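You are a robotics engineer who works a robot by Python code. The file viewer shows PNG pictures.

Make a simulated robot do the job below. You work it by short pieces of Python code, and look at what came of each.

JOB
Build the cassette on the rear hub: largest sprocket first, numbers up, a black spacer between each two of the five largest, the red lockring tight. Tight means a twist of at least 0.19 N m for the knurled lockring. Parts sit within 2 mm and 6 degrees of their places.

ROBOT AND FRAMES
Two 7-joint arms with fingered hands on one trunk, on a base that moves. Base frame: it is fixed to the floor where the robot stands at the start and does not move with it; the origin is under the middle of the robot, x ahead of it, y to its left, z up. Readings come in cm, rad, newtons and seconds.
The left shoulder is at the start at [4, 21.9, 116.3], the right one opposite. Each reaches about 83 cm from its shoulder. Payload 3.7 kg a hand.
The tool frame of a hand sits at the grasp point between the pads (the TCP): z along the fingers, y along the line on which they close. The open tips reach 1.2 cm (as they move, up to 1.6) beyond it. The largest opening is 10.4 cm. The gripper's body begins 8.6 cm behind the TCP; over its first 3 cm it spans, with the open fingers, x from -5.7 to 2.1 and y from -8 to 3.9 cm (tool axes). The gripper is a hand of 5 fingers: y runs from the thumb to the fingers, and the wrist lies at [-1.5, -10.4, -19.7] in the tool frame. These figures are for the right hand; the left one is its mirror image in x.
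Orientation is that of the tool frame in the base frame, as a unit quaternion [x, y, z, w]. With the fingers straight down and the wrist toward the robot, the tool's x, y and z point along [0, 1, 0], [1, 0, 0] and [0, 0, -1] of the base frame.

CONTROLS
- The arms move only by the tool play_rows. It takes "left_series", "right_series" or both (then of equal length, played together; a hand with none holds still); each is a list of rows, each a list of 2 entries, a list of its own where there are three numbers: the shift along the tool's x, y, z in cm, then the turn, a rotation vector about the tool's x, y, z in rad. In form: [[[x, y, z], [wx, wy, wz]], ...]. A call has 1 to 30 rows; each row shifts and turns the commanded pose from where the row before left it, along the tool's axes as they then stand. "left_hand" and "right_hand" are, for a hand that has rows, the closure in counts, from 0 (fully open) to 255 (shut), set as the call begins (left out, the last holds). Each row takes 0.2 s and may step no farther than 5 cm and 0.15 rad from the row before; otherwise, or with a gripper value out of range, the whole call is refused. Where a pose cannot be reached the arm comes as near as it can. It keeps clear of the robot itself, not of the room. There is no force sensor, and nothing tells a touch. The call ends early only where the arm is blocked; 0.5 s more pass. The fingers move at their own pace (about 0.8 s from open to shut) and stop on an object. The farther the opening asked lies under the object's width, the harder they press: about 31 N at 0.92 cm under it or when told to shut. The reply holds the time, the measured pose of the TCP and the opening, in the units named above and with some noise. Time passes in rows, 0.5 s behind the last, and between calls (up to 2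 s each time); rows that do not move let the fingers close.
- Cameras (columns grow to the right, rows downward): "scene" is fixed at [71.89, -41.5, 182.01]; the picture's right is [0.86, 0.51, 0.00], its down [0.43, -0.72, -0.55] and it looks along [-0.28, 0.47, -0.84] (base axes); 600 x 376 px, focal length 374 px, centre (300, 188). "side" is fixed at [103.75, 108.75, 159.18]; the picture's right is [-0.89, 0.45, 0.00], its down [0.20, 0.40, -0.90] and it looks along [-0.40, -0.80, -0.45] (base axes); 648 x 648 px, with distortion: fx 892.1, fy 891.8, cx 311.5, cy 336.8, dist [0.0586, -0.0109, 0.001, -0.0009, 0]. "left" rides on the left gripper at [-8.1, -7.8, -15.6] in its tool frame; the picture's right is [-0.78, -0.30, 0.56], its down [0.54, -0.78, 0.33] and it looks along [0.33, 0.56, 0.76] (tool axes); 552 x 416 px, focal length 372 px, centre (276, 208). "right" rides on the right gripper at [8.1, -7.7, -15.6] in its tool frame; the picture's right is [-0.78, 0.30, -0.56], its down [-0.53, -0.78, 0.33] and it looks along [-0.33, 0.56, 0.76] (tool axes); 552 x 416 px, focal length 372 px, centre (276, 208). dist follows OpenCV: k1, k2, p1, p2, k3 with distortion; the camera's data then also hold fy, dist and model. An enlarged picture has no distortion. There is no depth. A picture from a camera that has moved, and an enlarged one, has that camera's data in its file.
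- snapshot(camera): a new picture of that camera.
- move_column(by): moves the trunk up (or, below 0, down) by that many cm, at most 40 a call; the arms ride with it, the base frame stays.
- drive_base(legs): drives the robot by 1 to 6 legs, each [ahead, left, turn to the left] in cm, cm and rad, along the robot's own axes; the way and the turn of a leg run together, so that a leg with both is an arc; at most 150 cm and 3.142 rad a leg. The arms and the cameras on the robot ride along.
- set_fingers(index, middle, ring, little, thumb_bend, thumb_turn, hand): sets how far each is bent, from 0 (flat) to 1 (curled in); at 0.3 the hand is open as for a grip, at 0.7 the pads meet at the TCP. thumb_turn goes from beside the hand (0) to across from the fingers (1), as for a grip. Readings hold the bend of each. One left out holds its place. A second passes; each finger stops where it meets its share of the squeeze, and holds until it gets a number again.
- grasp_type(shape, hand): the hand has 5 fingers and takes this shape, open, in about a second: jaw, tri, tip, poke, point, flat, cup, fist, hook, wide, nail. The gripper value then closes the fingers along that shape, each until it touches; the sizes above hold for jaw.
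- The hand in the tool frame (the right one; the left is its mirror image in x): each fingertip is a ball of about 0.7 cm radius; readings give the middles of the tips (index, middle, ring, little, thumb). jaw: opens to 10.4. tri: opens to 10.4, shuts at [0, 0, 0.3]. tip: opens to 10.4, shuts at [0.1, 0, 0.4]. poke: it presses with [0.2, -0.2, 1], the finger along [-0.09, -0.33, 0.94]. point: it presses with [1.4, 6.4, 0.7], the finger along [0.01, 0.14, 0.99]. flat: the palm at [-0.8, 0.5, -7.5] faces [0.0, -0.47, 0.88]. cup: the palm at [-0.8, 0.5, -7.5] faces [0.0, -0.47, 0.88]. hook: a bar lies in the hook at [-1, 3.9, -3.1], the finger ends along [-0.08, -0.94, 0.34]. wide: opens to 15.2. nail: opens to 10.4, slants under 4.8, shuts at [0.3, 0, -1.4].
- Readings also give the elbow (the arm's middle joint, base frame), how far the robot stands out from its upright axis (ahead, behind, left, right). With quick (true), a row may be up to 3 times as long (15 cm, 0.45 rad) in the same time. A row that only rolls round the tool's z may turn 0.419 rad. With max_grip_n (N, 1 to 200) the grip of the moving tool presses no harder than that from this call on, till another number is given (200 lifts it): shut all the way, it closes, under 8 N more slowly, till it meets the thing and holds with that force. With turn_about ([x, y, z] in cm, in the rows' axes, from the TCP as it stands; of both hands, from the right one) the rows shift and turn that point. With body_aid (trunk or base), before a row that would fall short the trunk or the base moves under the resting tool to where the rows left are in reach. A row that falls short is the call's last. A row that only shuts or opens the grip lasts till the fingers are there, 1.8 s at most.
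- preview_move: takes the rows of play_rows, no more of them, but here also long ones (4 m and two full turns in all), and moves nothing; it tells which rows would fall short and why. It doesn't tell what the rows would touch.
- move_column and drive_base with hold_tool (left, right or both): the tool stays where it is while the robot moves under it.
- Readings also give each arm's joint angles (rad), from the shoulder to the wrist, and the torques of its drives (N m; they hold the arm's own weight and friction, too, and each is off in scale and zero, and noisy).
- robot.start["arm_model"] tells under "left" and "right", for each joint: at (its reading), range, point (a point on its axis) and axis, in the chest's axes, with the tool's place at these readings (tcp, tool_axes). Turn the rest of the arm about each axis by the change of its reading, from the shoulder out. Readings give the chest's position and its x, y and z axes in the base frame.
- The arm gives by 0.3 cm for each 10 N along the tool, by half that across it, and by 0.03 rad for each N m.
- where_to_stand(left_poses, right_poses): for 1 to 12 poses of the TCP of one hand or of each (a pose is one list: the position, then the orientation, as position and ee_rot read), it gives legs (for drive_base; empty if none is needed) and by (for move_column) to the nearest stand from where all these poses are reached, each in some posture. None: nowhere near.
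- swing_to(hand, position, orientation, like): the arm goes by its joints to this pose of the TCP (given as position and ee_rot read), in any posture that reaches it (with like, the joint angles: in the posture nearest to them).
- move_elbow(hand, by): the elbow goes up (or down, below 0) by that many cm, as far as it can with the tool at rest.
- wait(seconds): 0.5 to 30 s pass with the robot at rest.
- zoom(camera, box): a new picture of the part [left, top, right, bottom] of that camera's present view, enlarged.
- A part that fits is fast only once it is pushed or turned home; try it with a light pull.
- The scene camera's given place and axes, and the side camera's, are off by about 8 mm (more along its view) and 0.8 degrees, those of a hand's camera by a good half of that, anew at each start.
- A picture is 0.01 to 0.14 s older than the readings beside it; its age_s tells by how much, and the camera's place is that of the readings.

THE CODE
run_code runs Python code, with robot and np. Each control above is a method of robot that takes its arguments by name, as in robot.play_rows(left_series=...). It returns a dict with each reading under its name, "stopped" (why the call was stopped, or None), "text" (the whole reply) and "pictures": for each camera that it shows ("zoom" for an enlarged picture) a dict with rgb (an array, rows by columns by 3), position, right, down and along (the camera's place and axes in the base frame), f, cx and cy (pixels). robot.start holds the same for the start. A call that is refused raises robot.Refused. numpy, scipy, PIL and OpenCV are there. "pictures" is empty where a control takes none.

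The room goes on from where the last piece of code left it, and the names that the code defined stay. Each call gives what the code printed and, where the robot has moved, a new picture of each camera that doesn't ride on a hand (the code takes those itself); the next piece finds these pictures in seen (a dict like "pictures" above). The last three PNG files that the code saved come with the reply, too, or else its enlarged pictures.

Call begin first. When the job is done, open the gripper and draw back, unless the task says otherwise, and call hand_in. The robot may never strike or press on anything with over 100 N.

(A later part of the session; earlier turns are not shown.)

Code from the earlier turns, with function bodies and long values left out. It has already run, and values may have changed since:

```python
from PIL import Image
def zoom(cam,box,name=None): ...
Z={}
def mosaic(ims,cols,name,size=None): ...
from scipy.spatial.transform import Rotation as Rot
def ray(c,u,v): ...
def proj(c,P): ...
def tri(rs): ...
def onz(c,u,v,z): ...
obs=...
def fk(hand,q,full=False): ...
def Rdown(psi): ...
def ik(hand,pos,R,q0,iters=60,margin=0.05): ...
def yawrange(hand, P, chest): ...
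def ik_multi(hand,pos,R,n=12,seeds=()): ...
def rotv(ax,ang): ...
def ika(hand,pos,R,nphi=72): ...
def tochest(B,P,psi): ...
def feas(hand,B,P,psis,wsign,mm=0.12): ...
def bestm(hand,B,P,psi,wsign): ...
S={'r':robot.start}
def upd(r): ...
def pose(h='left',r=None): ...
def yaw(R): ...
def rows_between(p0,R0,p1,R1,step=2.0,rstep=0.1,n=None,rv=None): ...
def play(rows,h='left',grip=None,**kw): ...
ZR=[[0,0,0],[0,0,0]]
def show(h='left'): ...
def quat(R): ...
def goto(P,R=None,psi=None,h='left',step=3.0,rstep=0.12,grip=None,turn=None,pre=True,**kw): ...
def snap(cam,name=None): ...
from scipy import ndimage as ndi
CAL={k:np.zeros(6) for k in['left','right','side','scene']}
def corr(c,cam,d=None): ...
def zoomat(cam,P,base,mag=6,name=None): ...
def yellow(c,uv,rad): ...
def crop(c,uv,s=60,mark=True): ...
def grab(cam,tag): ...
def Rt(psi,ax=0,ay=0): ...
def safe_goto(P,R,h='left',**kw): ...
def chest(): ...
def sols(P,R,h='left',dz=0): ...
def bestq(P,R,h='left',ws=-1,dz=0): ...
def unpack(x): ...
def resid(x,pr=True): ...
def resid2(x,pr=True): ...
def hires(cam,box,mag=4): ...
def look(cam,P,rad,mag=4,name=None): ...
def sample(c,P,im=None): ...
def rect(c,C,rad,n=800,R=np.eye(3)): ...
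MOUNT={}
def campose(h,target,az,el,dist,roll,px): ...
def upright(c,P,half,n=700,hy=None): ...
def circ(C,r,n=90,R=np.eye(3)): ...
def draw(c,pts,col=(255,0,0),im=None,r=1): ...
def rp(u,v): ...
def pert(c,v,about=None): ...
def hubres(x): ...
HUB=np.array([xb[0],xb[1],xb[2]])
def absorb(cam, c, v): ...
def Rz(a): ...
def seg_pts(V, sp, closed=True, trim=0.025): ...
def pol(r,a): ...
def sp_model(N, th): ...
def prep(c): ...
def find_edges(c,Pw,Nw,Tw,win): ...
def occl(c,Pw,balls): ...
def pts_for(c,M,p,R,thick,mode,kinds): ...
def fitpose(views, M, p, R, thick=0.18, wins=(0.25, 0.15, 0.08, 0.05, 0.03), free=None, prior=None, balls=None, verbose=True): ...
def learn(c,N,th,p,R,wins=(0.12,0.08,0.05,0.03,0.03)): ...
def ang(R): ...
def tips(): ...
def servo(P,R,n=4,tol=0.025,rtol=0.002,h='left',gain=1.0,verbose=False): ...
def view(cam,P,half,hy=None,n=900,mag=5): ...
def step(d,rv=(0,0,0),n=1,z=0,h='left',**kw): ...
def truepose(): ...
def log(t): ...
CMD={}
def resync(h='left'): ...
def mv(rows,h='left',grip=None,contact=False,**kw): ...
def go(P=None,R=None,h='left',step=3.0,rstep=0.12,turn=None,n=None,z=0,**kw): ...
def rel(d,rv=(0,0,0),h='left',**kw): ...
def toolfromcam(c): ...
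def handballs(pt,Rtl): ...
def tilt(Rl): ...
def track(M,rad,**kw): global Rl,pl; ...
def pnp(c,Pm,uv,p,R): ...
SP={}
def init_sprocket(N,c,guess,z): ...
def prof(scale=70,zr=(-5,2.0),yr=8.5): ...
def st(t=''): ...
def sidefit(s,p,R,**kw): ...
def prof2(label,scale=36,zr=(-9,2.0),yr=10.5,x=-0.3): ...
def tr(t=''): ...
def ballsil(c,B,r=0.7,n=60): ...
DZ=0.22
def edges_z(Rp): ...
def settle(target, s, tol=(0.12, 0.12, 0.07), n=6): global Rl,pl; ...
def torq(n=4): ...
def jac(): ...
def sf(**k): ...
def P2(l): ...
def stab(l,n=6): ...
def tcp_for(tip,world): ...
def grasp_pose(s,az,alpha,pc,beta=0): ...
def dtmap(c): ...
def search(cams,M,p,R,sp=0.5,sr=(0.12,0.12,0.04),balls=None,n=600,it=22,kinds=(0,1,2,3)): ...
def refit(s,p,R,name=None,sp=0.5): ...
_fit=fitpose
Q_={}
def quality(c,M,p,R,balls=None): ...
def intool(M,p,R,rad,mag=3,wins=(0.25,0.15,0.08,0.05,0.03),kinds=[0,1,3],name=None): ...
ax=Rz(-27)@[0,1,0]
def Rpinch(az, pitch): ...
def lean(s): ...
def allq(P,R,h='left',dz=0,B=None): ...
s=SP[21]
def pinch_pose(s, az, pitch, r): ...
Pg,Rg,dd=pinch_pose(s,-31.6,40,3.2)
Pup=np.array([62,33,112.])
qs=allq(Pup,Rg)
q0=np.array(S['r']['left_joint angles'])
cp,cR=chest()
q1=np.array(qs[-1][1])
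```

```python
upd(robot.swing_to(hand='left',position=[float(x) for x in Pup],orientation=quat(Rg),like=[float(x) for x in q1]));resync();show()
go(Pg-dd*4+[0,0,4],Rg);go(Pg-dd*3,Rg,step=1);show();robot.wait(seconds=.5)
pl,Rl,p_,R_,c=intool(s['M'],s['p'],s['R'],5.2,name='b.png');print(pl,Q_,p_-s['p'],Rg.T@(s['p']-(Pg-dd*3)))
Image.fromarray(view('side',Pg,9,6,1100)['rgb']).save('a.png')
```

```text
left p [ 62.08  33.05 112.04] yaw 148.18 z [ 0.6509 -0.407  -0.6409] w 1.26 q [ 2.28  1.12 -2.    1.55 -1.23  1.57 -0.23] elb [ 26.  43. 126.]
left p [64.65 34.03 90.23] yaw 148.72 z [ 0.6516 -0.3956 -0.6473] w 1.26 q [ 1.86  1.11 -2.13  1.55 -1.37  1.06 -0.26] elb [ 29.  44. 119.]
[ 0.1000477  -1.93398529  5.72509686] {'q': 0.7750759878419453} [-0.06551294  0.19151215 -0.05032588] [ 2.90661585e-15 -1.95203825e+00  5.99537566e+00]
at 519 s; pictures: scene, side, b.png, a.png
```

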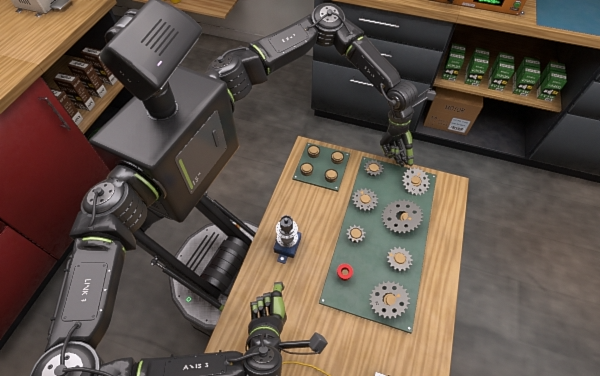

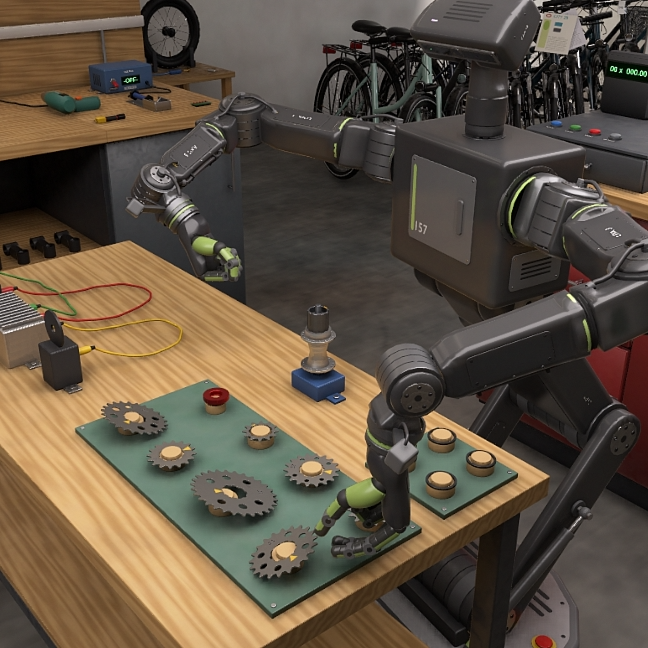

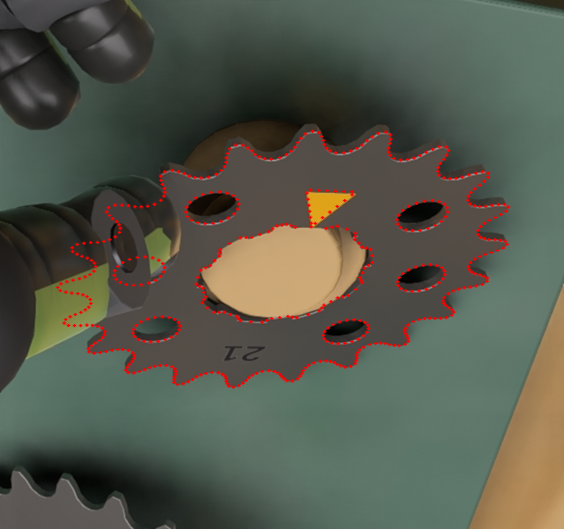

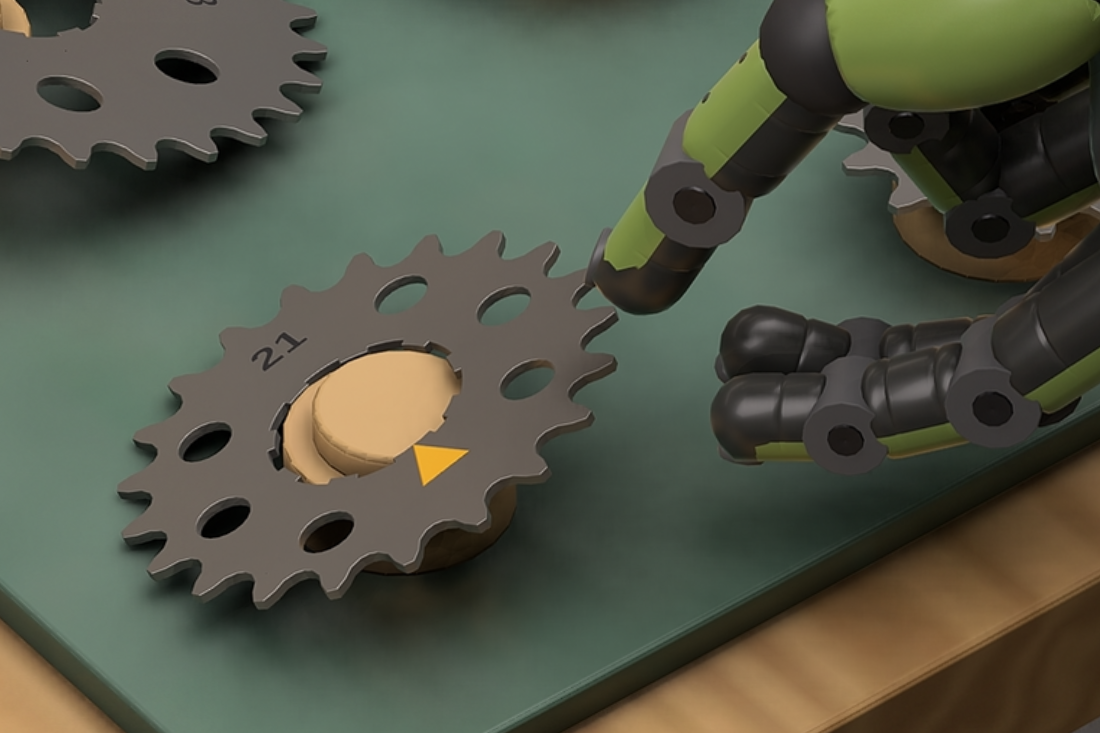

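```python
def trp(t='',name=None):
    global pl,Rl
    r=S['r'];pt,Rtl=pose();pl,Rl,p_,R_,c=intool(s['M'],pt+Rtl@pl,Rtl@Rl,s['Rp']+1,name=name)
    n=Rl[:,2];tp=tips()-[0,0,DZ];loc=(tp-pl)@Rl
    print(t,'w',r['left_width'],'| c',pl.round(2),'droop %.1f roll %.1f'%(np.degrees(np.arctan2(n[2],-n[1])),np.degrees(np.arcsin(n[0]))),'| tips r,h',[(round(float(np.hypot(*loc[i,:2])),2),round(float(loc[i,2]),2)) for i in(0,1,4)],'| world',p_.round(2),'ang %.1f'%ang(R_),tilt(R_),'q%.2f'%Q_['q'])
    return p_,R_
go(Pg-dd*1.5,Rg,step=0.5);pl,Rl,p_,R_,c=intool(s['M'],s['p'],s['R'],5.2);trp('mid')
go(Pg,Rg,step=0.4);pl,Rl,p_,R_,c=intool(s['M'],s['p'],s['R'],5.2);trp('in')
mv([ZR]*3,grip=255,contact=True,max_grip_n=7);trp('7N');st()
mv([ZR]*3,grip=255,contact=True,max_grip_n=22);trp('22N','b.png');st()
Image.fromarray(view('side',Pg,9,6,1100)['rgb']).save('a.png')
```

```text
mid w 1.26 | c [ 0.12 -1.4   4.45] droop -17.8 roll 0.4 | tips r,h [(5.06, -1.49), (4.99, -1.54), (4.12, 1.45)] | world [69.32 31.01 87.95] ang 95.8 [ 18.64 -11.69] q0.79
in w 1.26 | c [ 0.02 -1.03  3.02] droop -17.8 roll 0.4 | tips r,h [(3.6, -1.58), (3.56, -1.62), (2.64, 1.36)] | world [69.49 30.92 88.02] ang 95.7 [ 18.58 -11.8 ] q0.79
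7N w 0.13 | c [-0.01 -1.07  2.94] droop -17.1 roll 0.1 | tips r,h [(3.23, -0.84), (3.31, -0.84), (2.95, 0.4)] | world [69.45 31.01 88.11] ang 96.2 [ 19.22 -11.84] q0.78
 w 0.13 p [66.83, 32.44, 89.29] tips [[-0.89, 0.65, 0.44], [0.94, 0.67, 0.38], [2.5, -0.77, -6.03], [-0.01, -0.58, 0.23]] bend [0.7, 0.7, 0.98, 0.99, 0.71, 1.0]
22N w 0.05 | c [ 0.02 -1.07  2.96] droop -16.9 roll -0.2 | tips r,h [(3.26, -0.78), (3.31, -0.77), (2.99, 0.29)] | world [69.46 30.98 88.11] ang 96.3 [ 19.53 -11.69] q0.81
 w 0.05 p [66.83, 32.44, 89.29] tips [[-0.95, 0.58, 0.43], [1.04, 0.58, 0.39], [2.51, -0.64, -6.36], [0.02, -0.48, 0.23]] bend [0.7, 0.7, 1.0, 1.0, 0.71, 1.0]
at 524 s; pictures: scene, side, b.png, a.png
```

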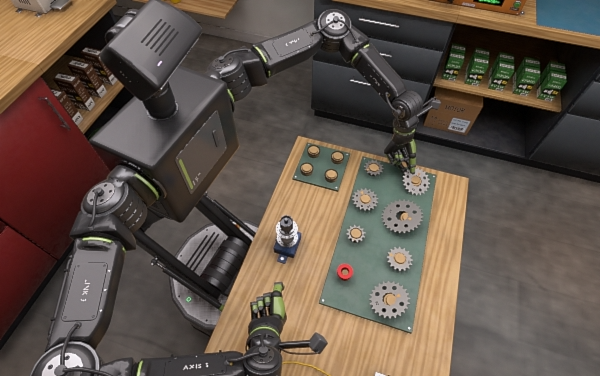

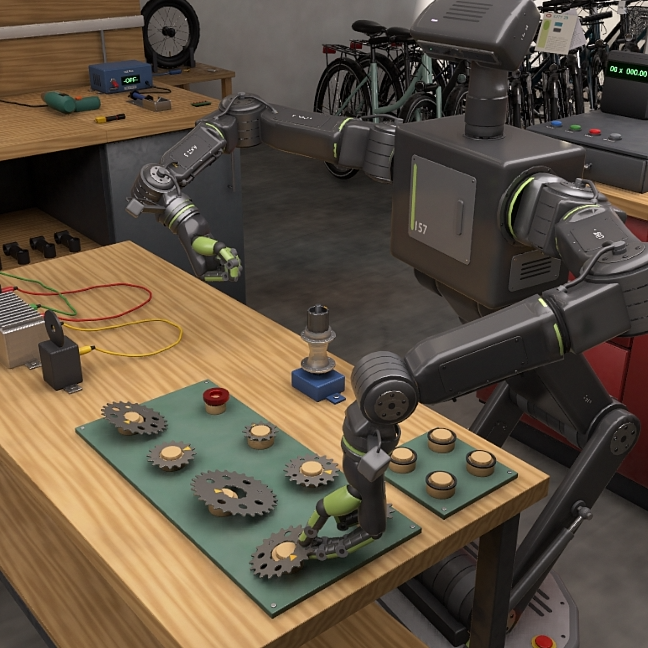

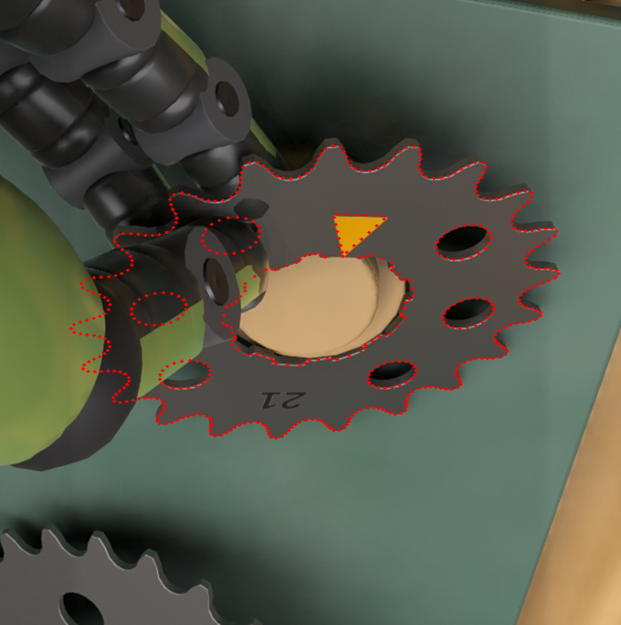

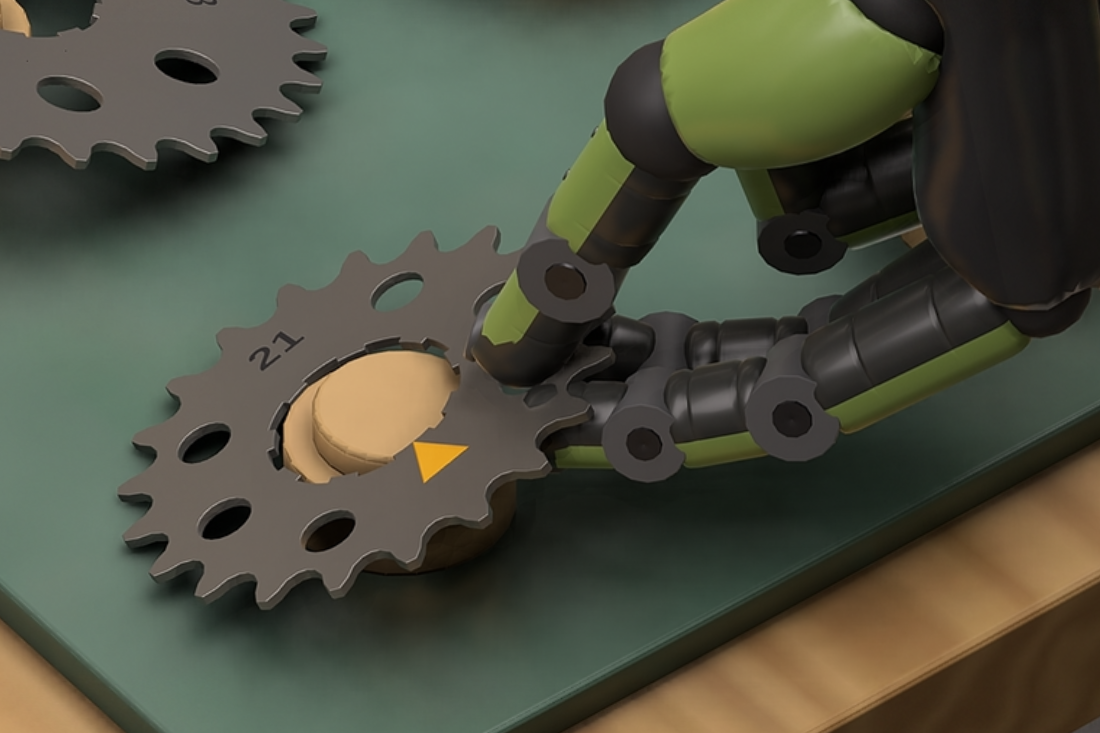

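```python
def pitch_by(deg,d=(0,0,0),**kw):
    R0=CMD['left'][1];return rel(d,R0[:,0]*np.radians(deg),step=0.2,rstep=0.04,**kw)
pitch_by(7,[0,0,0.35],contact=True);trp('a')
pitch_by(7,[0,0,0.35],contact=True);trp('b')
pitch_by(7,[0,0,0.5],contact=True);trp('c','b.png');st()
Image.fromarray(view('side',Pg,9,6,1100)['rgb']).save('a.png')
```

```text
searched: q 0.20 -> 0.79
a w 0.0 | c [-0.13 -0.59  3.06] droop -7.1 roll 1.9 | tips r,h [(3.19, -0.67), (3.23, -0.82), (3.12, 0.26)] | world [69.45 31.11 88.31] ang 94.8 [ 20.83 -14.77] q0.79
b w 0.0 | c [-0.19 -0.45  3.09] droop -4.7 roll 2.2 | tips r,h [(3.16, -0.67), (3.22, -0.8), (3.15, 0.27)] | world [69.78 31.3  89.07] ang 97.3 [ 16.72 -12.68] q0.80
  searched: q 0.22 -> 0.83
c w 0.0 | c [-0.14 -0.31  3.1 ] droop -2.8 roll -5.4 | tips r,h [(3.12, -0.73), (3.15, -0.74), (3.15, 0.29)] | world [69.73 31.18 89.84] ang 98.9 [16.46 -3.6 ] q0.83
 w 0.0 p [66.89, 32.58, 90.48] tips [[-0.71, 0.62, 0.31], [0.52, 0.52, 0.27], [2.51, -0.38, -6.52], [-0.18, -0.45, 0.16]] bend [0.7, 0.71, 1.0, 1.0, 0.71, 1.0]
at 527 s; pictures: scene, side, b.png, a.png
```

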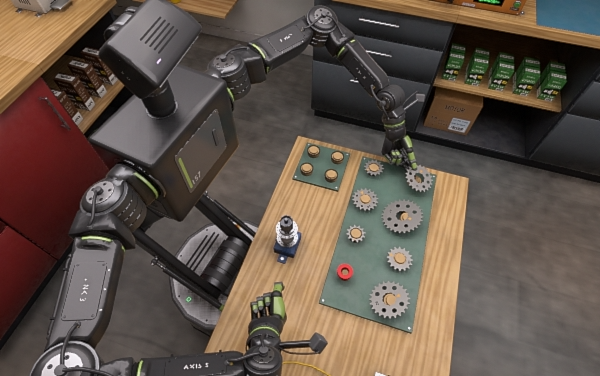

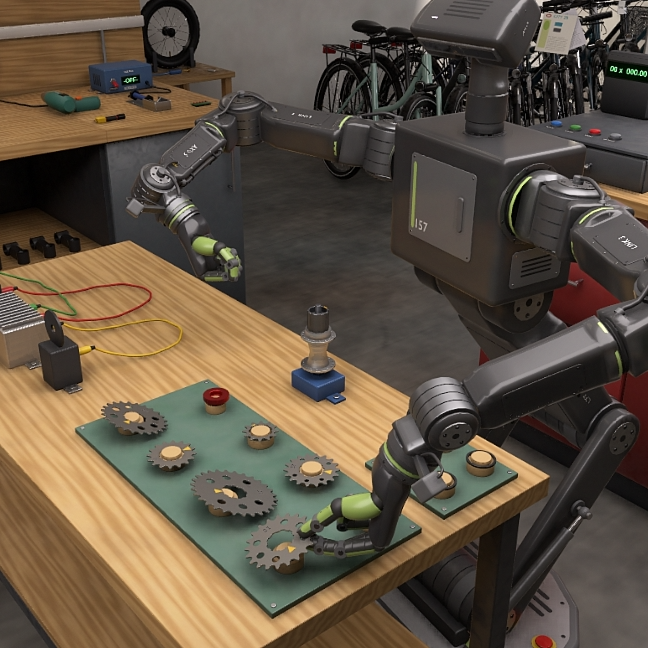

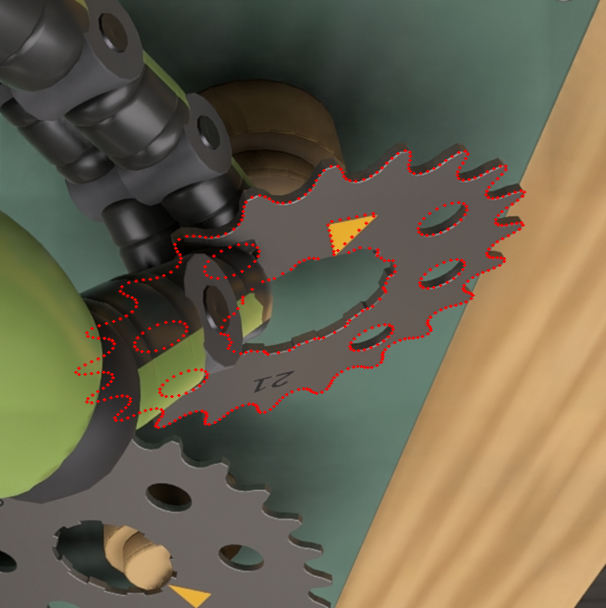

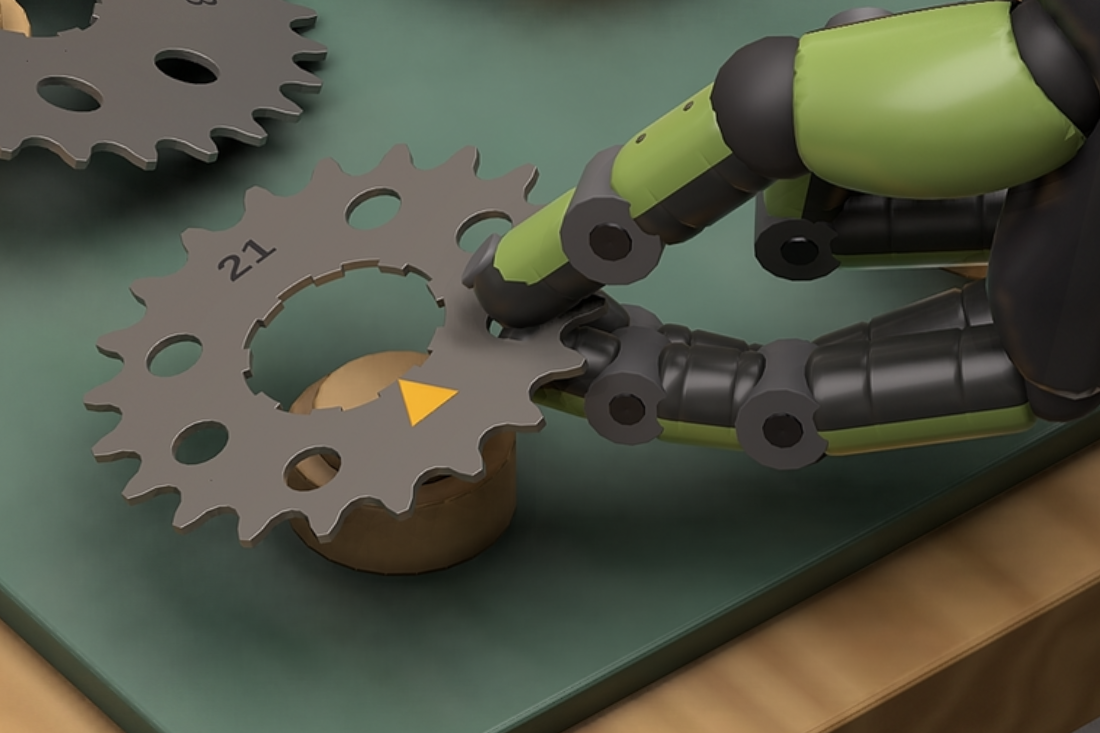

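```python
for i in range(4): upd(robot.wait(seconds=1.5));trp('w%d'%i);print('    ',tips()[[0,1,4]].tolist(),S['r']['left_bend'])
```

```text
w0 w 0.0 | c [-0.11 -0.3   3.11] droop -2.0 roll -6.4 | tips r,h [(3.13, -0.74), (3.14, -0.78), (3.16, 0.27)] | world [69.72 31.11 89.79] ang 98.6 [17.61 -3.13] q0.84
     [[-0.71, 0.62, 0.31], [0.52, 0.52, 0.27], [-0.18, -0.45, 0.16]] [0.7, 0.71, 1.0, 1.0, 0.71, 1.0]
w1 w 0.0 | c [-0.2  -0.25  3.11] droop -1.2 roll -4.3 | tips r,h [(3.14, -0.66), (3.15, -0.76), (3.17, 0.26)] | world [69.74 31.21 89.75] ang 98.7 [17.28 -5.3 ] q0.85
     [[-0.93, 0.53, 0.31], [0.52, 0.52, 0.27], [-0.18, -0.45, 0.16]] [0.7, 0.71, 1.0, 1.0, 0.71, 1.0]
w2 w 0.0 | c [-0.2  -0.25  3.11] droop -1.2 roll -4.4 | tips r,h [(3.14, -0.66), (3.15, -0.76), (3.17, 0.26)] | world [69.75 31.19 89.75] ang 98.7 [17.3  -5.24] q0.85
     [[-0.93, 0.53, 0.31], [0.52, 0.52, 0.27], [-0.18, -0.45, 0.16]] [0.7, 0.71, 1.0, 1.0, 0.71, 1.0]
w3 w 0.08 | c [-0.01 -0.22  3.1 ] droop -1.0 roll -7.2 | tips r,h [(3.05, -0.79), (3.14, -0.78), (3.08, 0.36)] | world [69.63 31.06 89.72] ang 97.6 [18.8  -2.95] q0.82
     [[-0.78, 0.73, 0.41], [0.88, 0.51, 0.29], [-0.09, -0.51, 0.23]] [0.7, 0.71, 1.0, 1.0, 0.71, 1.0]
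at 533 s; pictures: scene, side, 1461_zoom.png, 1462_zoom.png, 1463_zoom.png
```

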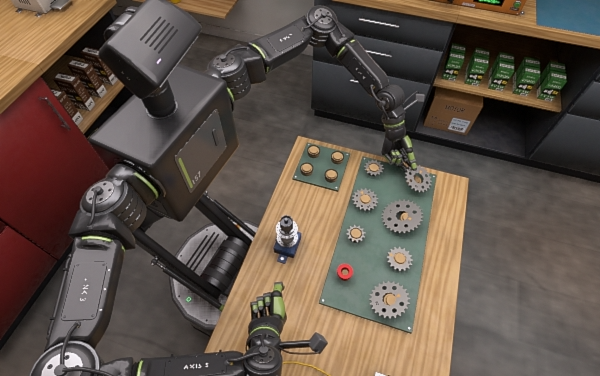

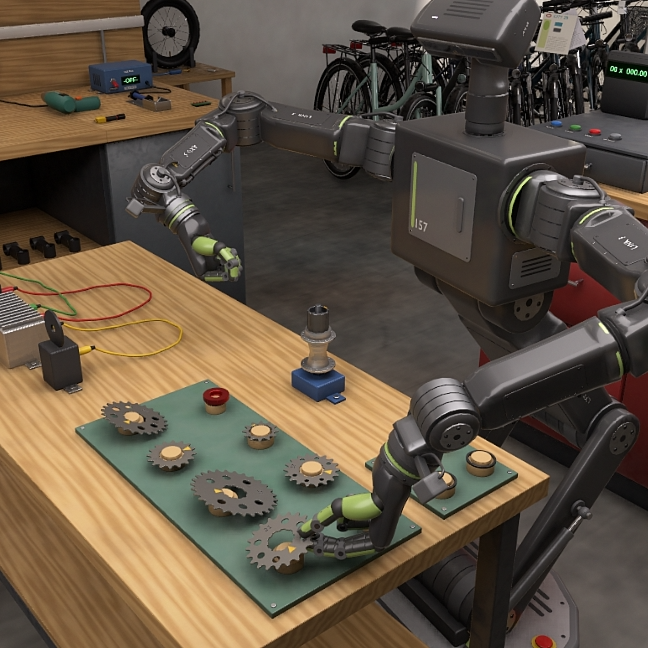

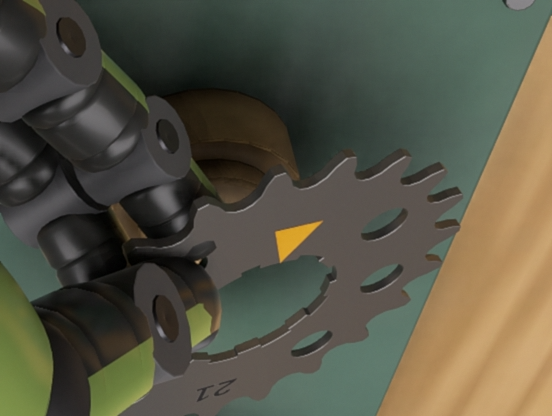

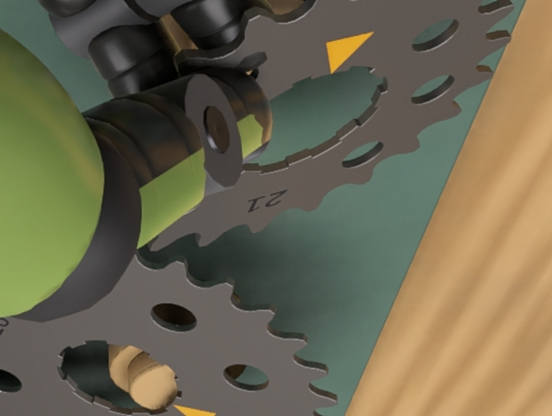

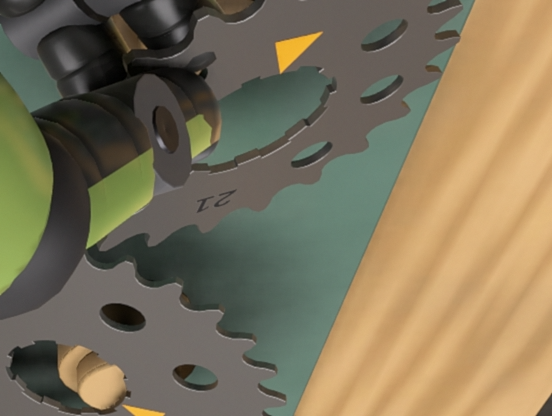

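```python
for F in(12,200):
    mv([ZR]*2,grip=255,contact=True,max_grip_n=F)
    for i in range(5): upd(robot.wait(seconds=1.5));trp('F%d'%F)
    print('    ',tips()[[0,1,4]].tolist(),S['r']['left_bend'])
Image.fromarray(view('side',Pg,9,6,1100)['rgb']).save('a.png')
```

```text
F12 w 0.04 | c [-0.04 -0.15  3.1 ] droop 0.3 roll -1.9 | tips r,h [(3.08, -0.77), (3.15, -0.84), (3.13, 0.45)] | world [69.64 31.08 89.65] ang 98.4 [17.28 -8.2 ] q0.78
F12 w 0.04 | c [-0.05 -0.15  3.09] droop 0.4 roll -1.9 | tips r,h [(3.06, -0.78), (3.17, -0.79), (3.12, 0.45)] | world [69.63 31.1  89.66] ang 98.6 [17.34 -8.17] q0.77
F12 w 0.02 | c [-0.02 -0.13  3.1 ] droop 0.9 roll -2.0 | tips r,h [(3.01, -0.87), (3.16, -0.8), (3.13, 0.44)] | world [69.62 31.07 89.64] ang 98.2 [17.77 -8.34] q0.77
F12 w 0.02 | c [-0.02 -0.13  3.1 ] droop 0.9 roll -2.0 | tips r,h [(3.01, -0.87), (3.17, -0.8), (3.13, 0.44)] | world [69.62 31.08 89.64] ang 98.2 [17.76 -8.34] q0.77
F12 w 0.03 | c [-0.02 -0.13  3.1 ] droop 0.9 roll -2.0 | tips r,h [(3.01, -0.87), (3.12, -0.84), (3.13, 0.44)] | world [69.62 31.07 89.64] ang 98.2 [17.76 -8.34] q0.76
     [[-0.8, 0.72, 0.41], [0.9, 0.63, 0.32], [0.01, -0.62, 0.2]] [0.7, 0.7, 1.0, 1.0, 0.71, 1.0]
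  searched: q 0.29 -> 0.75
F200 w 0.02 | c [-0.07 -0.2   3.03] droop -0.3 roll 2.0 | tips r,h [(3.07, -0.71), (3.1, -0.78), (3.07, 0.34)] | world [69.6  31.13 89.72] ang 98.2 [ 14.79 -11.21] q0.75
F200 w 0.03 | c [-0.04 -0.2   3.04] droop -0.5 roll 1.2 | tips r,h [(3.03, -0.83), (3.1, -0.78), (3.08, 0.35)] | world [69.6  31.1  89.72] ang 98.2 [ 14.97 -10.42] q0.75
F200 w 0.03 | c [-0.04 -0.2   3.04] droop -0.6 roll 1.2 | tips r,h [(3.03, -0.83), (3.1, -0.78), (3.08, 0.35)] | world [69.6  31.1  89.72] ang 98.2 [ 14.96 -10.43] q0.75
F200 w 0.03 | c [-0.04 -0.2   3.03] droop -0.5 roll 1.2 | tips r,h [(3.02, -0.83), (3.09, -0.78), (3.07, 0.35)] | world [69.59 31.11 89.73] ang 98.2 [ 14.98 -10.43] q0.74
F200 w 0.03 | c [-0.04 -0.2   3.03] droop -0.5 roll 1.2 | tips r,h [(3.02, -0.83), (3.09, -0.78), (3.07, 0.35)] | world [69.59 31.12 89.73] ang 98.2 [ 14.98 -10.43] q0.75
     [[-0.79, 0.64, 0.33], [0.9, 0.63, 0.32], [0.04, -0.52, 0.18]] [0.71, 0.7, 1.0, 1.0, 0.72, 1.0]
at 550 s; pictures: scene, side, a.png
```

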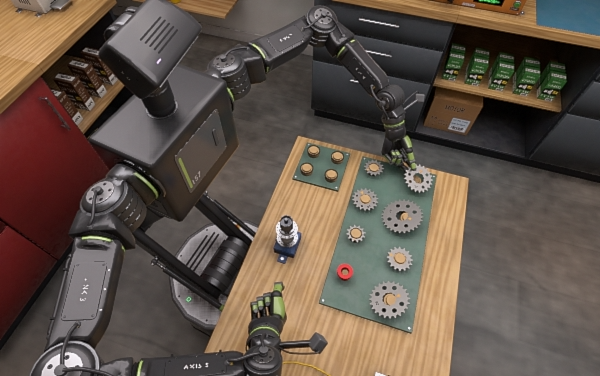

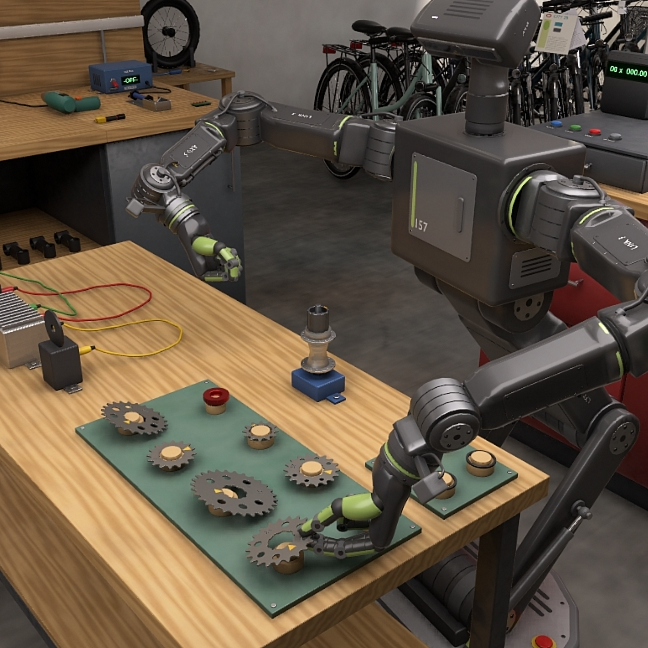

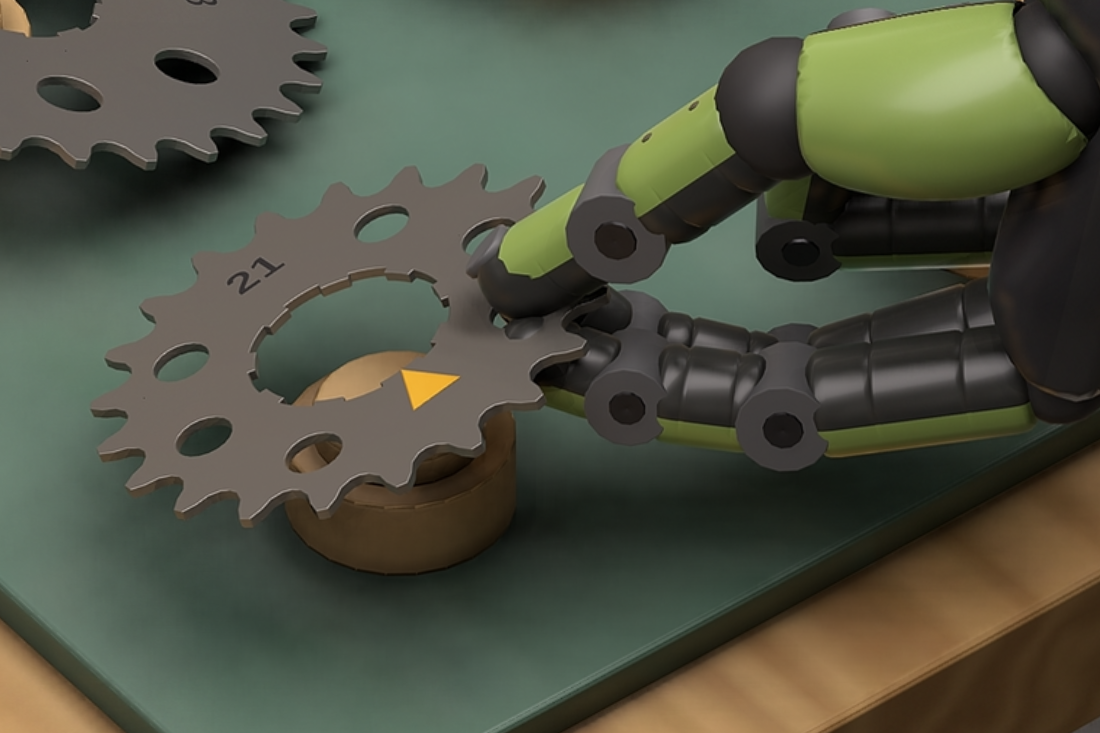

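```python
PEG={}
for k,(a,b) in obs.items():
    P,e=tri([ray(corr(Z['side',k],'side'),*a),ray(corr(Z['scene',k],'scene'),*b)]);PEG[k]=P;print(k,P.round(2),e)
for k,(a,b) in {'s1':((308,170),(208,202)),'s2':((504,281),(250,98)),'s3':((305,387),(393,133)),'s4':((112,266),(356,241))}.items():
    P,e=tri([ray(corr(Z['side','sp'],'side'),*a),ray(corr(Z['scene','sp'],'scene'),*b)]);PEG[k]=P;print(k,P.round(2),e)
def world(cams=('side',),name=None,t=''):
    # part in hand, placed by the fixed cameras
    p_,R_=trp(t);pt,Rtl=pose();B=handballs(pt,Rtl)
    c=look('left',p_,s['Rp']+1.2,3);V=[(c,'top',[0,1,3],0.12)]+[(look(k,p_,s['Rp']+1,6),'both',[0,1,3],0) for k in cams]
    p2,R2,sh=fitpose(V,s['M'],p_,R_,balls=B);print('   world',p2.round(3),tilt(R2),'ang %.2f'%ang(R2))
    if name: u=upright(V[1][0],p2,s['Rp']+2.5,1100,s['Rp']+.5);Image.fromarray(draw(u,p2+s['M'][0]@R2.T)).save(name)
    return p2,R2
mv([ZR]*2,grip=255,contact=True,max_grip_n=12);upd(robot.wait(seconds=1))
p2,R2=world()
d_=Rz(-31.6)[:,0];tgt=np.r_[PEG['21'][:2]+0.08*d_[:2],89.0];rel(tgt-p2,step=0.3,contact=True)
p2,R2=world(name='a.png');print(p2-tgt,pose()[0])
```

```text
24 [77.49 -6.83 88.25] [0.006, 0.006]
16 [74.88  4.83 88.19] [0.033, 0.033]
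28 [72.07 17.44 88.25] [0.025, 0.025]
21 [69.04 31.08 88.27] [0.005, 0.005]
12 [61.54  5.53 88.27] [0.013, 0.013]
18 [58.9  17.05 88.15] [0.035, 0.035]
14 [56.34 28.75 88.27] [0.046, 0.046]
lock [63.94 -6.22 89.03] [0.027, 0.027]
s1 [38.27 18.09 88.24] [0.036, 0.036]
s2 [36.63 25.3  88.19] [0.056, 0.056]
s3 [44.4  27.05 88.21] [0.007, 0.007]
s4 [46.04 19.81 88.26] [0.008, 0.008]
 w 0.03 | c [-0.13 -0.04  3.01] droop 1.9 roll 1.3 | tips r,h [(2.99, -0.69), (3.05, -0.67), (2.91, 0.51)] | world [69.57 31.24 89.58] ang 98.2 [ 16.91 -11.62] q0.46
fit n [269, 116] med mm [0.063, 0.124] shifts [[0.081, -0.098, 0.07], [-0.0, 0.0, -0.0]]
   world [69.515 31.318 89.591] [ 18.1  -11.95] ang 98.10
 w 0.04 | c [-0.12 -0.1   3.07] droop 3.1 roll 1.0 | tips r,h [(3.05, -0.76), (3.09, -0.79), (3.0, 0.32)] | world [69.19 31.05 88.86] ang 98.3 [ 18.03 -12.03] q0.74
fit n [268, 102] med mm [0.067, 0.161] shifts [[-0.144, -0.016, 0.076], [0.0, 0.0, -0.0]]
   world [69.384 30.992 88.708] [ 17.99 -11.93] ang 98.29
[ 0.28000376 -0.04588243 -0.29244804] [66.49 32.35 89.97]
at 552 s; pictures: scene, side, a.png
```

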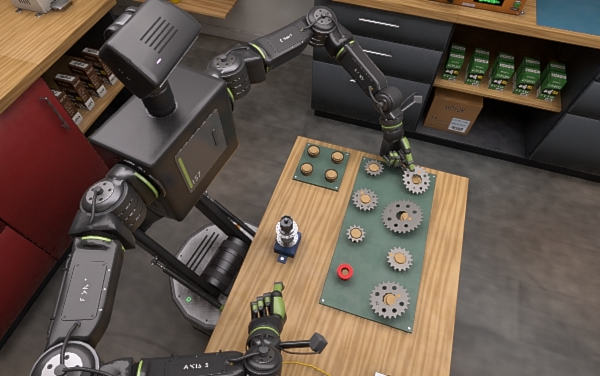

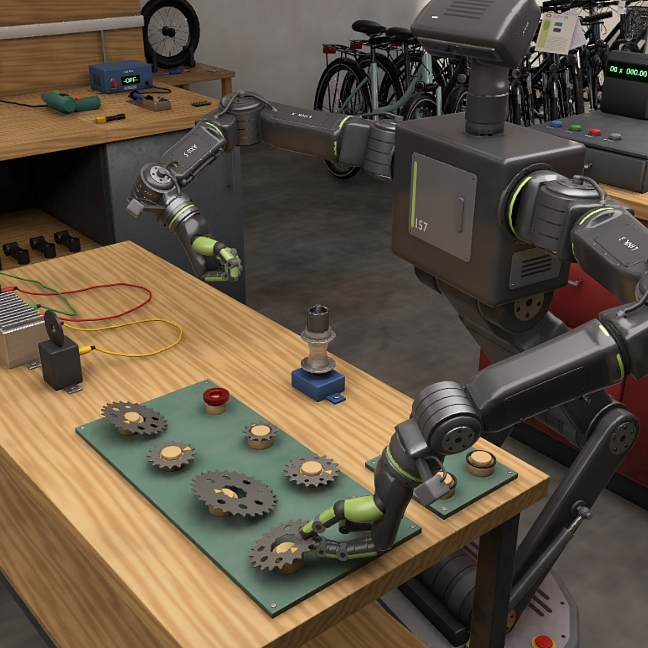

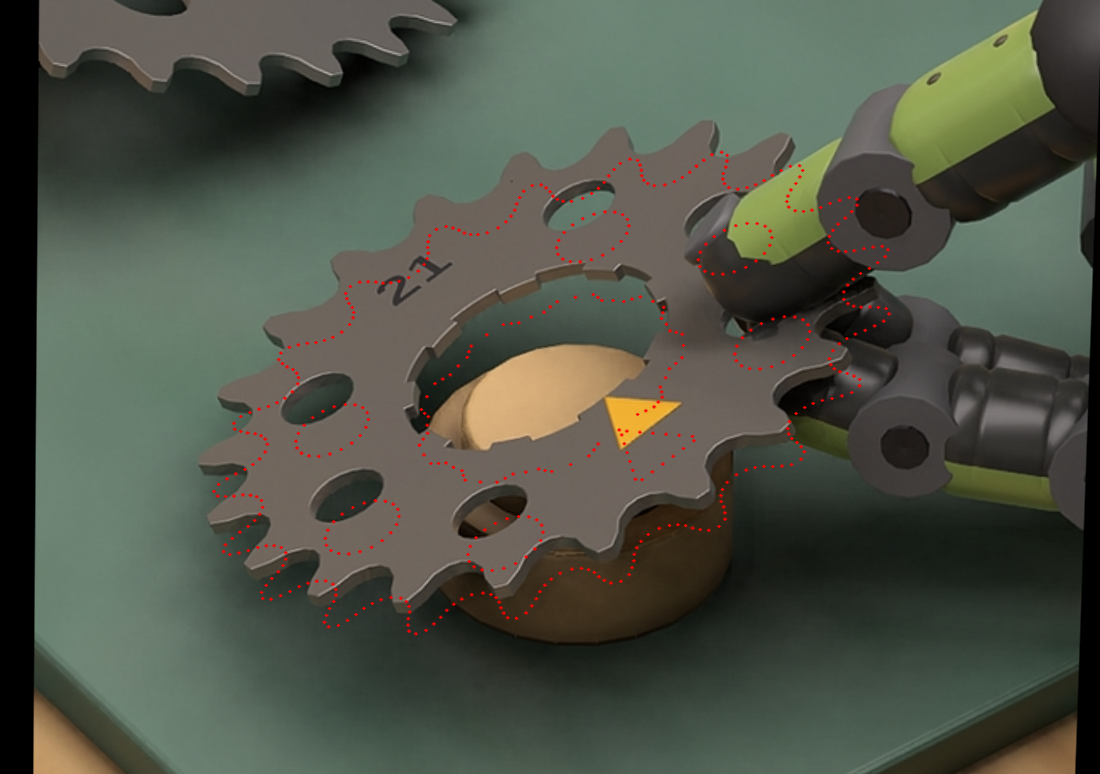

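```python
import inspect
src=inspect.getsource(_fit) if False else None
def shift_search(c,M,p,R,rng_=0.9,balls=None):
    P,Nn,K=M;Pw=p+P[K!=2]@R.T;Pw=Pw[occl(c,Pw,balls)];uv=proj(c,Pw);dist=(p-c['position'])@c['along'];sc=c['f']/dist
    dt=dtmap(c);g=np.arange(-rng_,rng_+.001,0.03);D=np.stack(np.meshgrid(g,g),-1).reshape(-1,1,2)
    U=uv[None]+D*sc;d=ndi.map_coordinates(dt,[U[...,1]-.5,U[...,0]-.5],order=0,mode='constant',cval=1e3)/sc
    cost=np.minimum(d,0.1).mean(1);i=cost.argmin();return D[i,0,0]*c['right']+D[i,0,1]*c['down']
def shifted(c,v):
    o=dict(c);o['position']=c['position']+v;return o
def world(cams=('side',),name=None,t='',sg=0.15,fix=None):
    p_,R_=trp(t) if abs(Rl[1,2])>0.7 else track(s['M'],s['Rp']+1)[:2]
    pt,Rtl=pose();B=handballs(pt,Rtl)
    c=look('left',p_,s['Rp']+1.2,3);cs=[look(k,p_,s['Rp']+1.6,5) if fix is None else fix(k,p_) for k in cams]
    A=np.eye(3)*1e-2;b=np.zeros(3)
    for k in cs:
        v=shift_search(k,s['M'],p_,R_,balls=B);d=p_-k['position'];d/=np.linalg.norm(d);Pm=np.eye(3)-np.outer(d,d);A+=Pm;b+=Pm@v
    v=np.linalg.solve(A,b);B=[(x+v,r) for x,r in B]
    V=[(shifted(c,v),'top',[0,1,3],sg)]+[(k,'both',[0,1,3],0) for k in cs]
    p2,R2,sh=fitpose(V,s['M'],p_+v,R_,wins=(0.1,0.06,0.04,0.03),balls=B,verbose=False);q=[round(quality(k,s['M'],p2,R2,B),2) for k in cs]
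    print('   WORLD',p2.round(3),tilt(R2),'ang %.2f'%ang(R2),'q',q,'true-left',(p2-p_).round(2))
    if name:
        ims=[]
        for k in cs: u=upright(k,p2,s['Rp']+1.5,900,s['Rp']*.6+1.5);ims.append(draw(u,p2+s['M'][0]@R2.T))
        mosaic(ims,len(ims),name)
    return p2,R2
p2,R2=world(name='a.png');print(p2-tgt,pose()[0])
```

```text
w 0.04 | c [-0.12 -0.1   3.06] droop 3.1 roll 1.0 | tips r,h [(3.04, -0.77), (3.09, -0.79), (2.99, 0.32)] | world [69.18 31.06 88.86] ang 98.3 [ 18.03 -12.04] q0.74
   WORLD [69.504 30.808 89.116] [ 18.09 -11.91] ang 98.16 q [0.88] true-left [ 0.32 -0.25  0.26]
[ 0.39950629 -0.23014994  0.11606868] [66.49 32.35 89.97]
at 552 s; pictures: a.png
```

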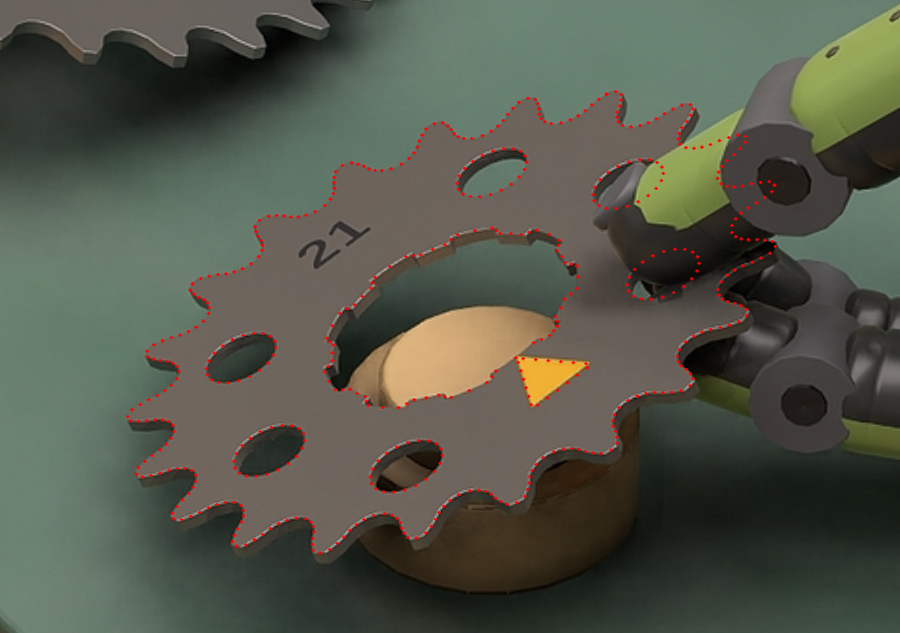

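```python
_corr=corr
CAL['left'][:3]+=MOUNT['left'][1].T@np.array([0,0,0.3])
mc=_corr(dict(position=MOUNT['left'][0],right=MOUNT['left'][1][:,0],down=MOUNT['left'][1][:,1],along=MOUNT['left'][1][:,2]),'left')
MC=(mc['position'],np.stack([mc['right'],mc['down'],mc['along']],1))
def corr(c,cam,d=None):
    o=_corr(c,cam,d)
    if cam=='left': o['position']=o['position']+[0,0,0.3]
    return o
def pose(h='left',r=None):
    r=r or S['r']; return np.array(r[h+'_position'],float)+[0,0,0.3*(h=='left')],Rot.from_quat(r[h+'_ee_rot']).as_matrix()
CMD['left'][0]=CMD['left'][0]+[0,0,0.3];DZ=-0.05;pl=pl+[0,0,0.3]
p2,R2=world()
tgt=np.r_[PEG['21'][:2]+0.08*d_[:2],88.85];rel(tgt-p2,step=0.2,contact=True)
p2,R2=world(name='a.png');print(p2-tgt,pose()[0])
```

```text
w 0.04 | c [-0.12 -0.1   3.37] droop 3.1 roll 1.0 | tips r,h [(3.08, -0.76), (3.12, -0.79), (3.03, 0.32)] | world [69.43 30.9  89.06] ang 98.3 [ 18.02 -12.03] q0.78
   WORLD [69.527 30.862 89.168] [ 18.07 -11.93] ang 98.16 q [0.9] true-left [ 0.1  -0.04  0.11]
  searched: q 0.26 -> 0.77
 w 0.05 | c [-0.24 -0.04  3.36] droop 3.9 roll 1.9 | tips r,h [(3.03, -0.76), (3.14, -0.76), (3.03, 0.34)] | world [69.25 31.11 88.84] ang 99.6 [ 18.15 -13.12] q0.77
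   WORLD [69.313 31.155 88.88 ] [ 18.24 -13.01] ang 99.51 q [0.88] true-left [0.06 0.04 0.04]
[0.20925311 0.11711327 0.02977425] [66.12 32.53 90.03]
at 553 s; pictures: scene, side, a.png
```

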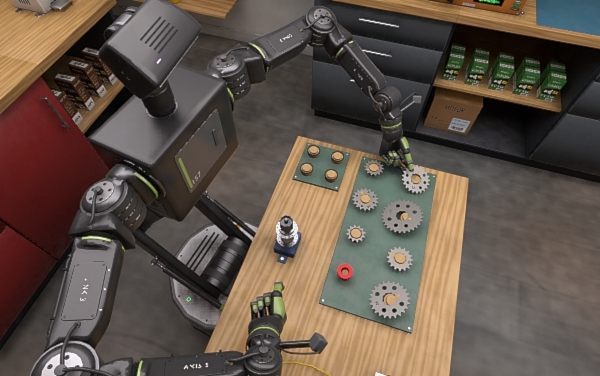

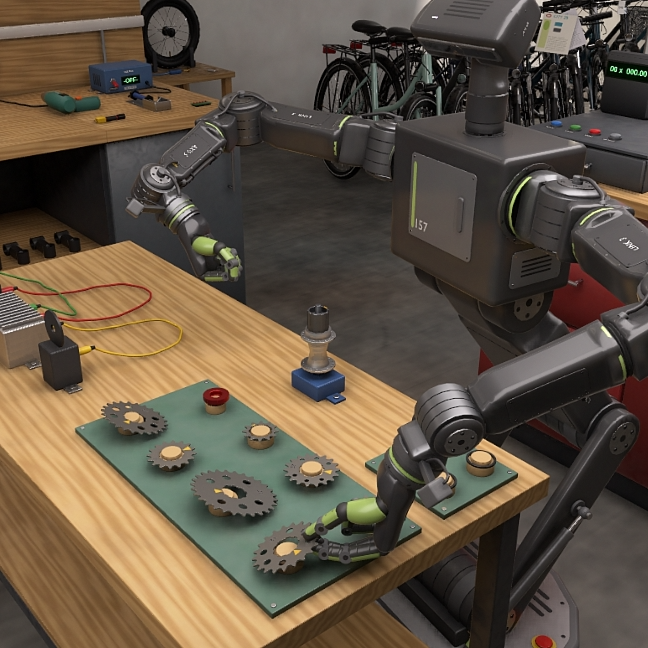

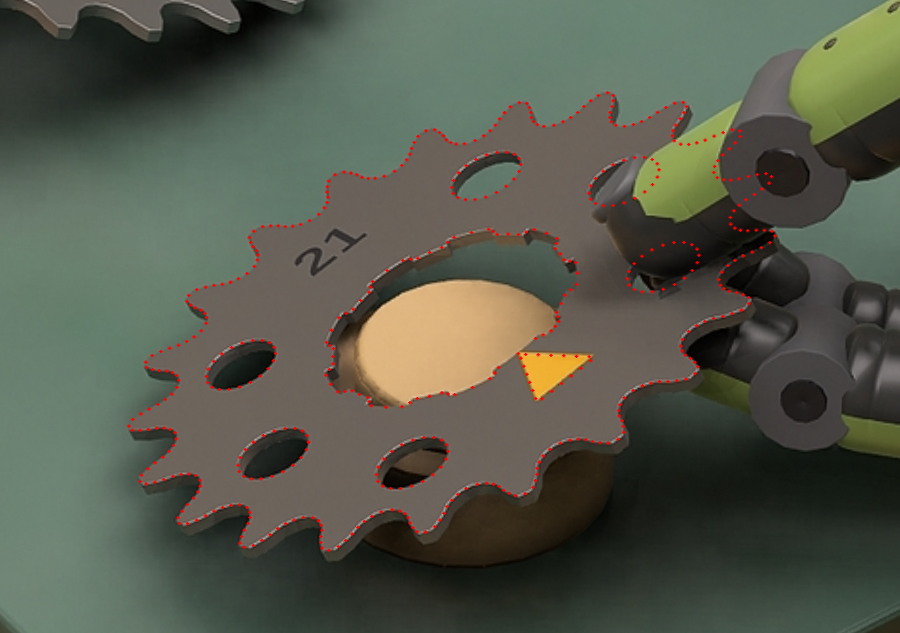

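```python
pitch_by(-3,[-0.25,-0.08,-0.5],contact=True);p2,R2=world();print((p2-PEG['21']).round(2))
e=np.r_[(PEG['21']-p2)[:2]*0.7,0]
pitch_by(-7,e-0.07*d_+[0,0,-0.45],contact=True);p2,R2=world();print((p2-PEG['21']).round(2))
e=np.r_[(PEG['21']-p2)[:2]*0.7,0]
pitch_by(-6,e-0.04*d_+[0,0,-0.4],contact=True);p2,R2=world(name='a.png');print((p2-PEG['21']).round(2),pose()[0],CMD['left'][0])
```

```text
searched: q 0.25 -> 0.79
 w 0.05 | c [-0.28 -0.48  3.36] droop -4.2 roll 3.1 | tips r,h [(3.13, -0.78), (3.18, -0.83), (3.16, 0.43)] | world [69.06 30.97 88.62] ang 101.2 [ 13.45 -11.79] q0.79
   WORLD [69.128 31.088 88.618] [ 13.57 -11.58] ang 101.08 q [0.89] true-left [ 0.07  0.12 -0.  ]
[0.09 0.01 0.35]
  searched: q 0.20 -> 0.87
 w 0.06 | c [-0.39 -1.12  3.22] droop -17.1 roll 2.1 | tips r,h [(3.26, -0.84), (3.36, -0.9), (3.04, 0.38)] | world [69.01 31.01 88.44] ang 104.1 [ 9. -8.] q0.87
   WORLD [69.026 31.143 88.404] [ 9.06 -7.82] ang 103.98 q [0.91] true-left [ 0.02  0.13 -0.03]
[-0.01  0.06  0.13]
  searched: q 0.18 -> 0.87
 w 0.06 | c [-0.52 -1.63  2.99] droop -28.0 roll 1.3 | tips r,h [(3.35, -0.82), (3.55, -0.86), (2.96, 0.39)] | world [69.02 31.08 88.16] ang 106.3 [ 5.16 -4.93] q0.87
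   WORLD [68.981 31.138 88.205] [ 5.14 -4.72] ang 106.17 q [0.89] true-left [-0.04  0.06  0.04]
[-0.06  0.06 -0.07] [65.67 32.27 88.63] [65.71474496 32.29958044 88.54602662]
at 556 s; pictures: scene, side, a.png
```

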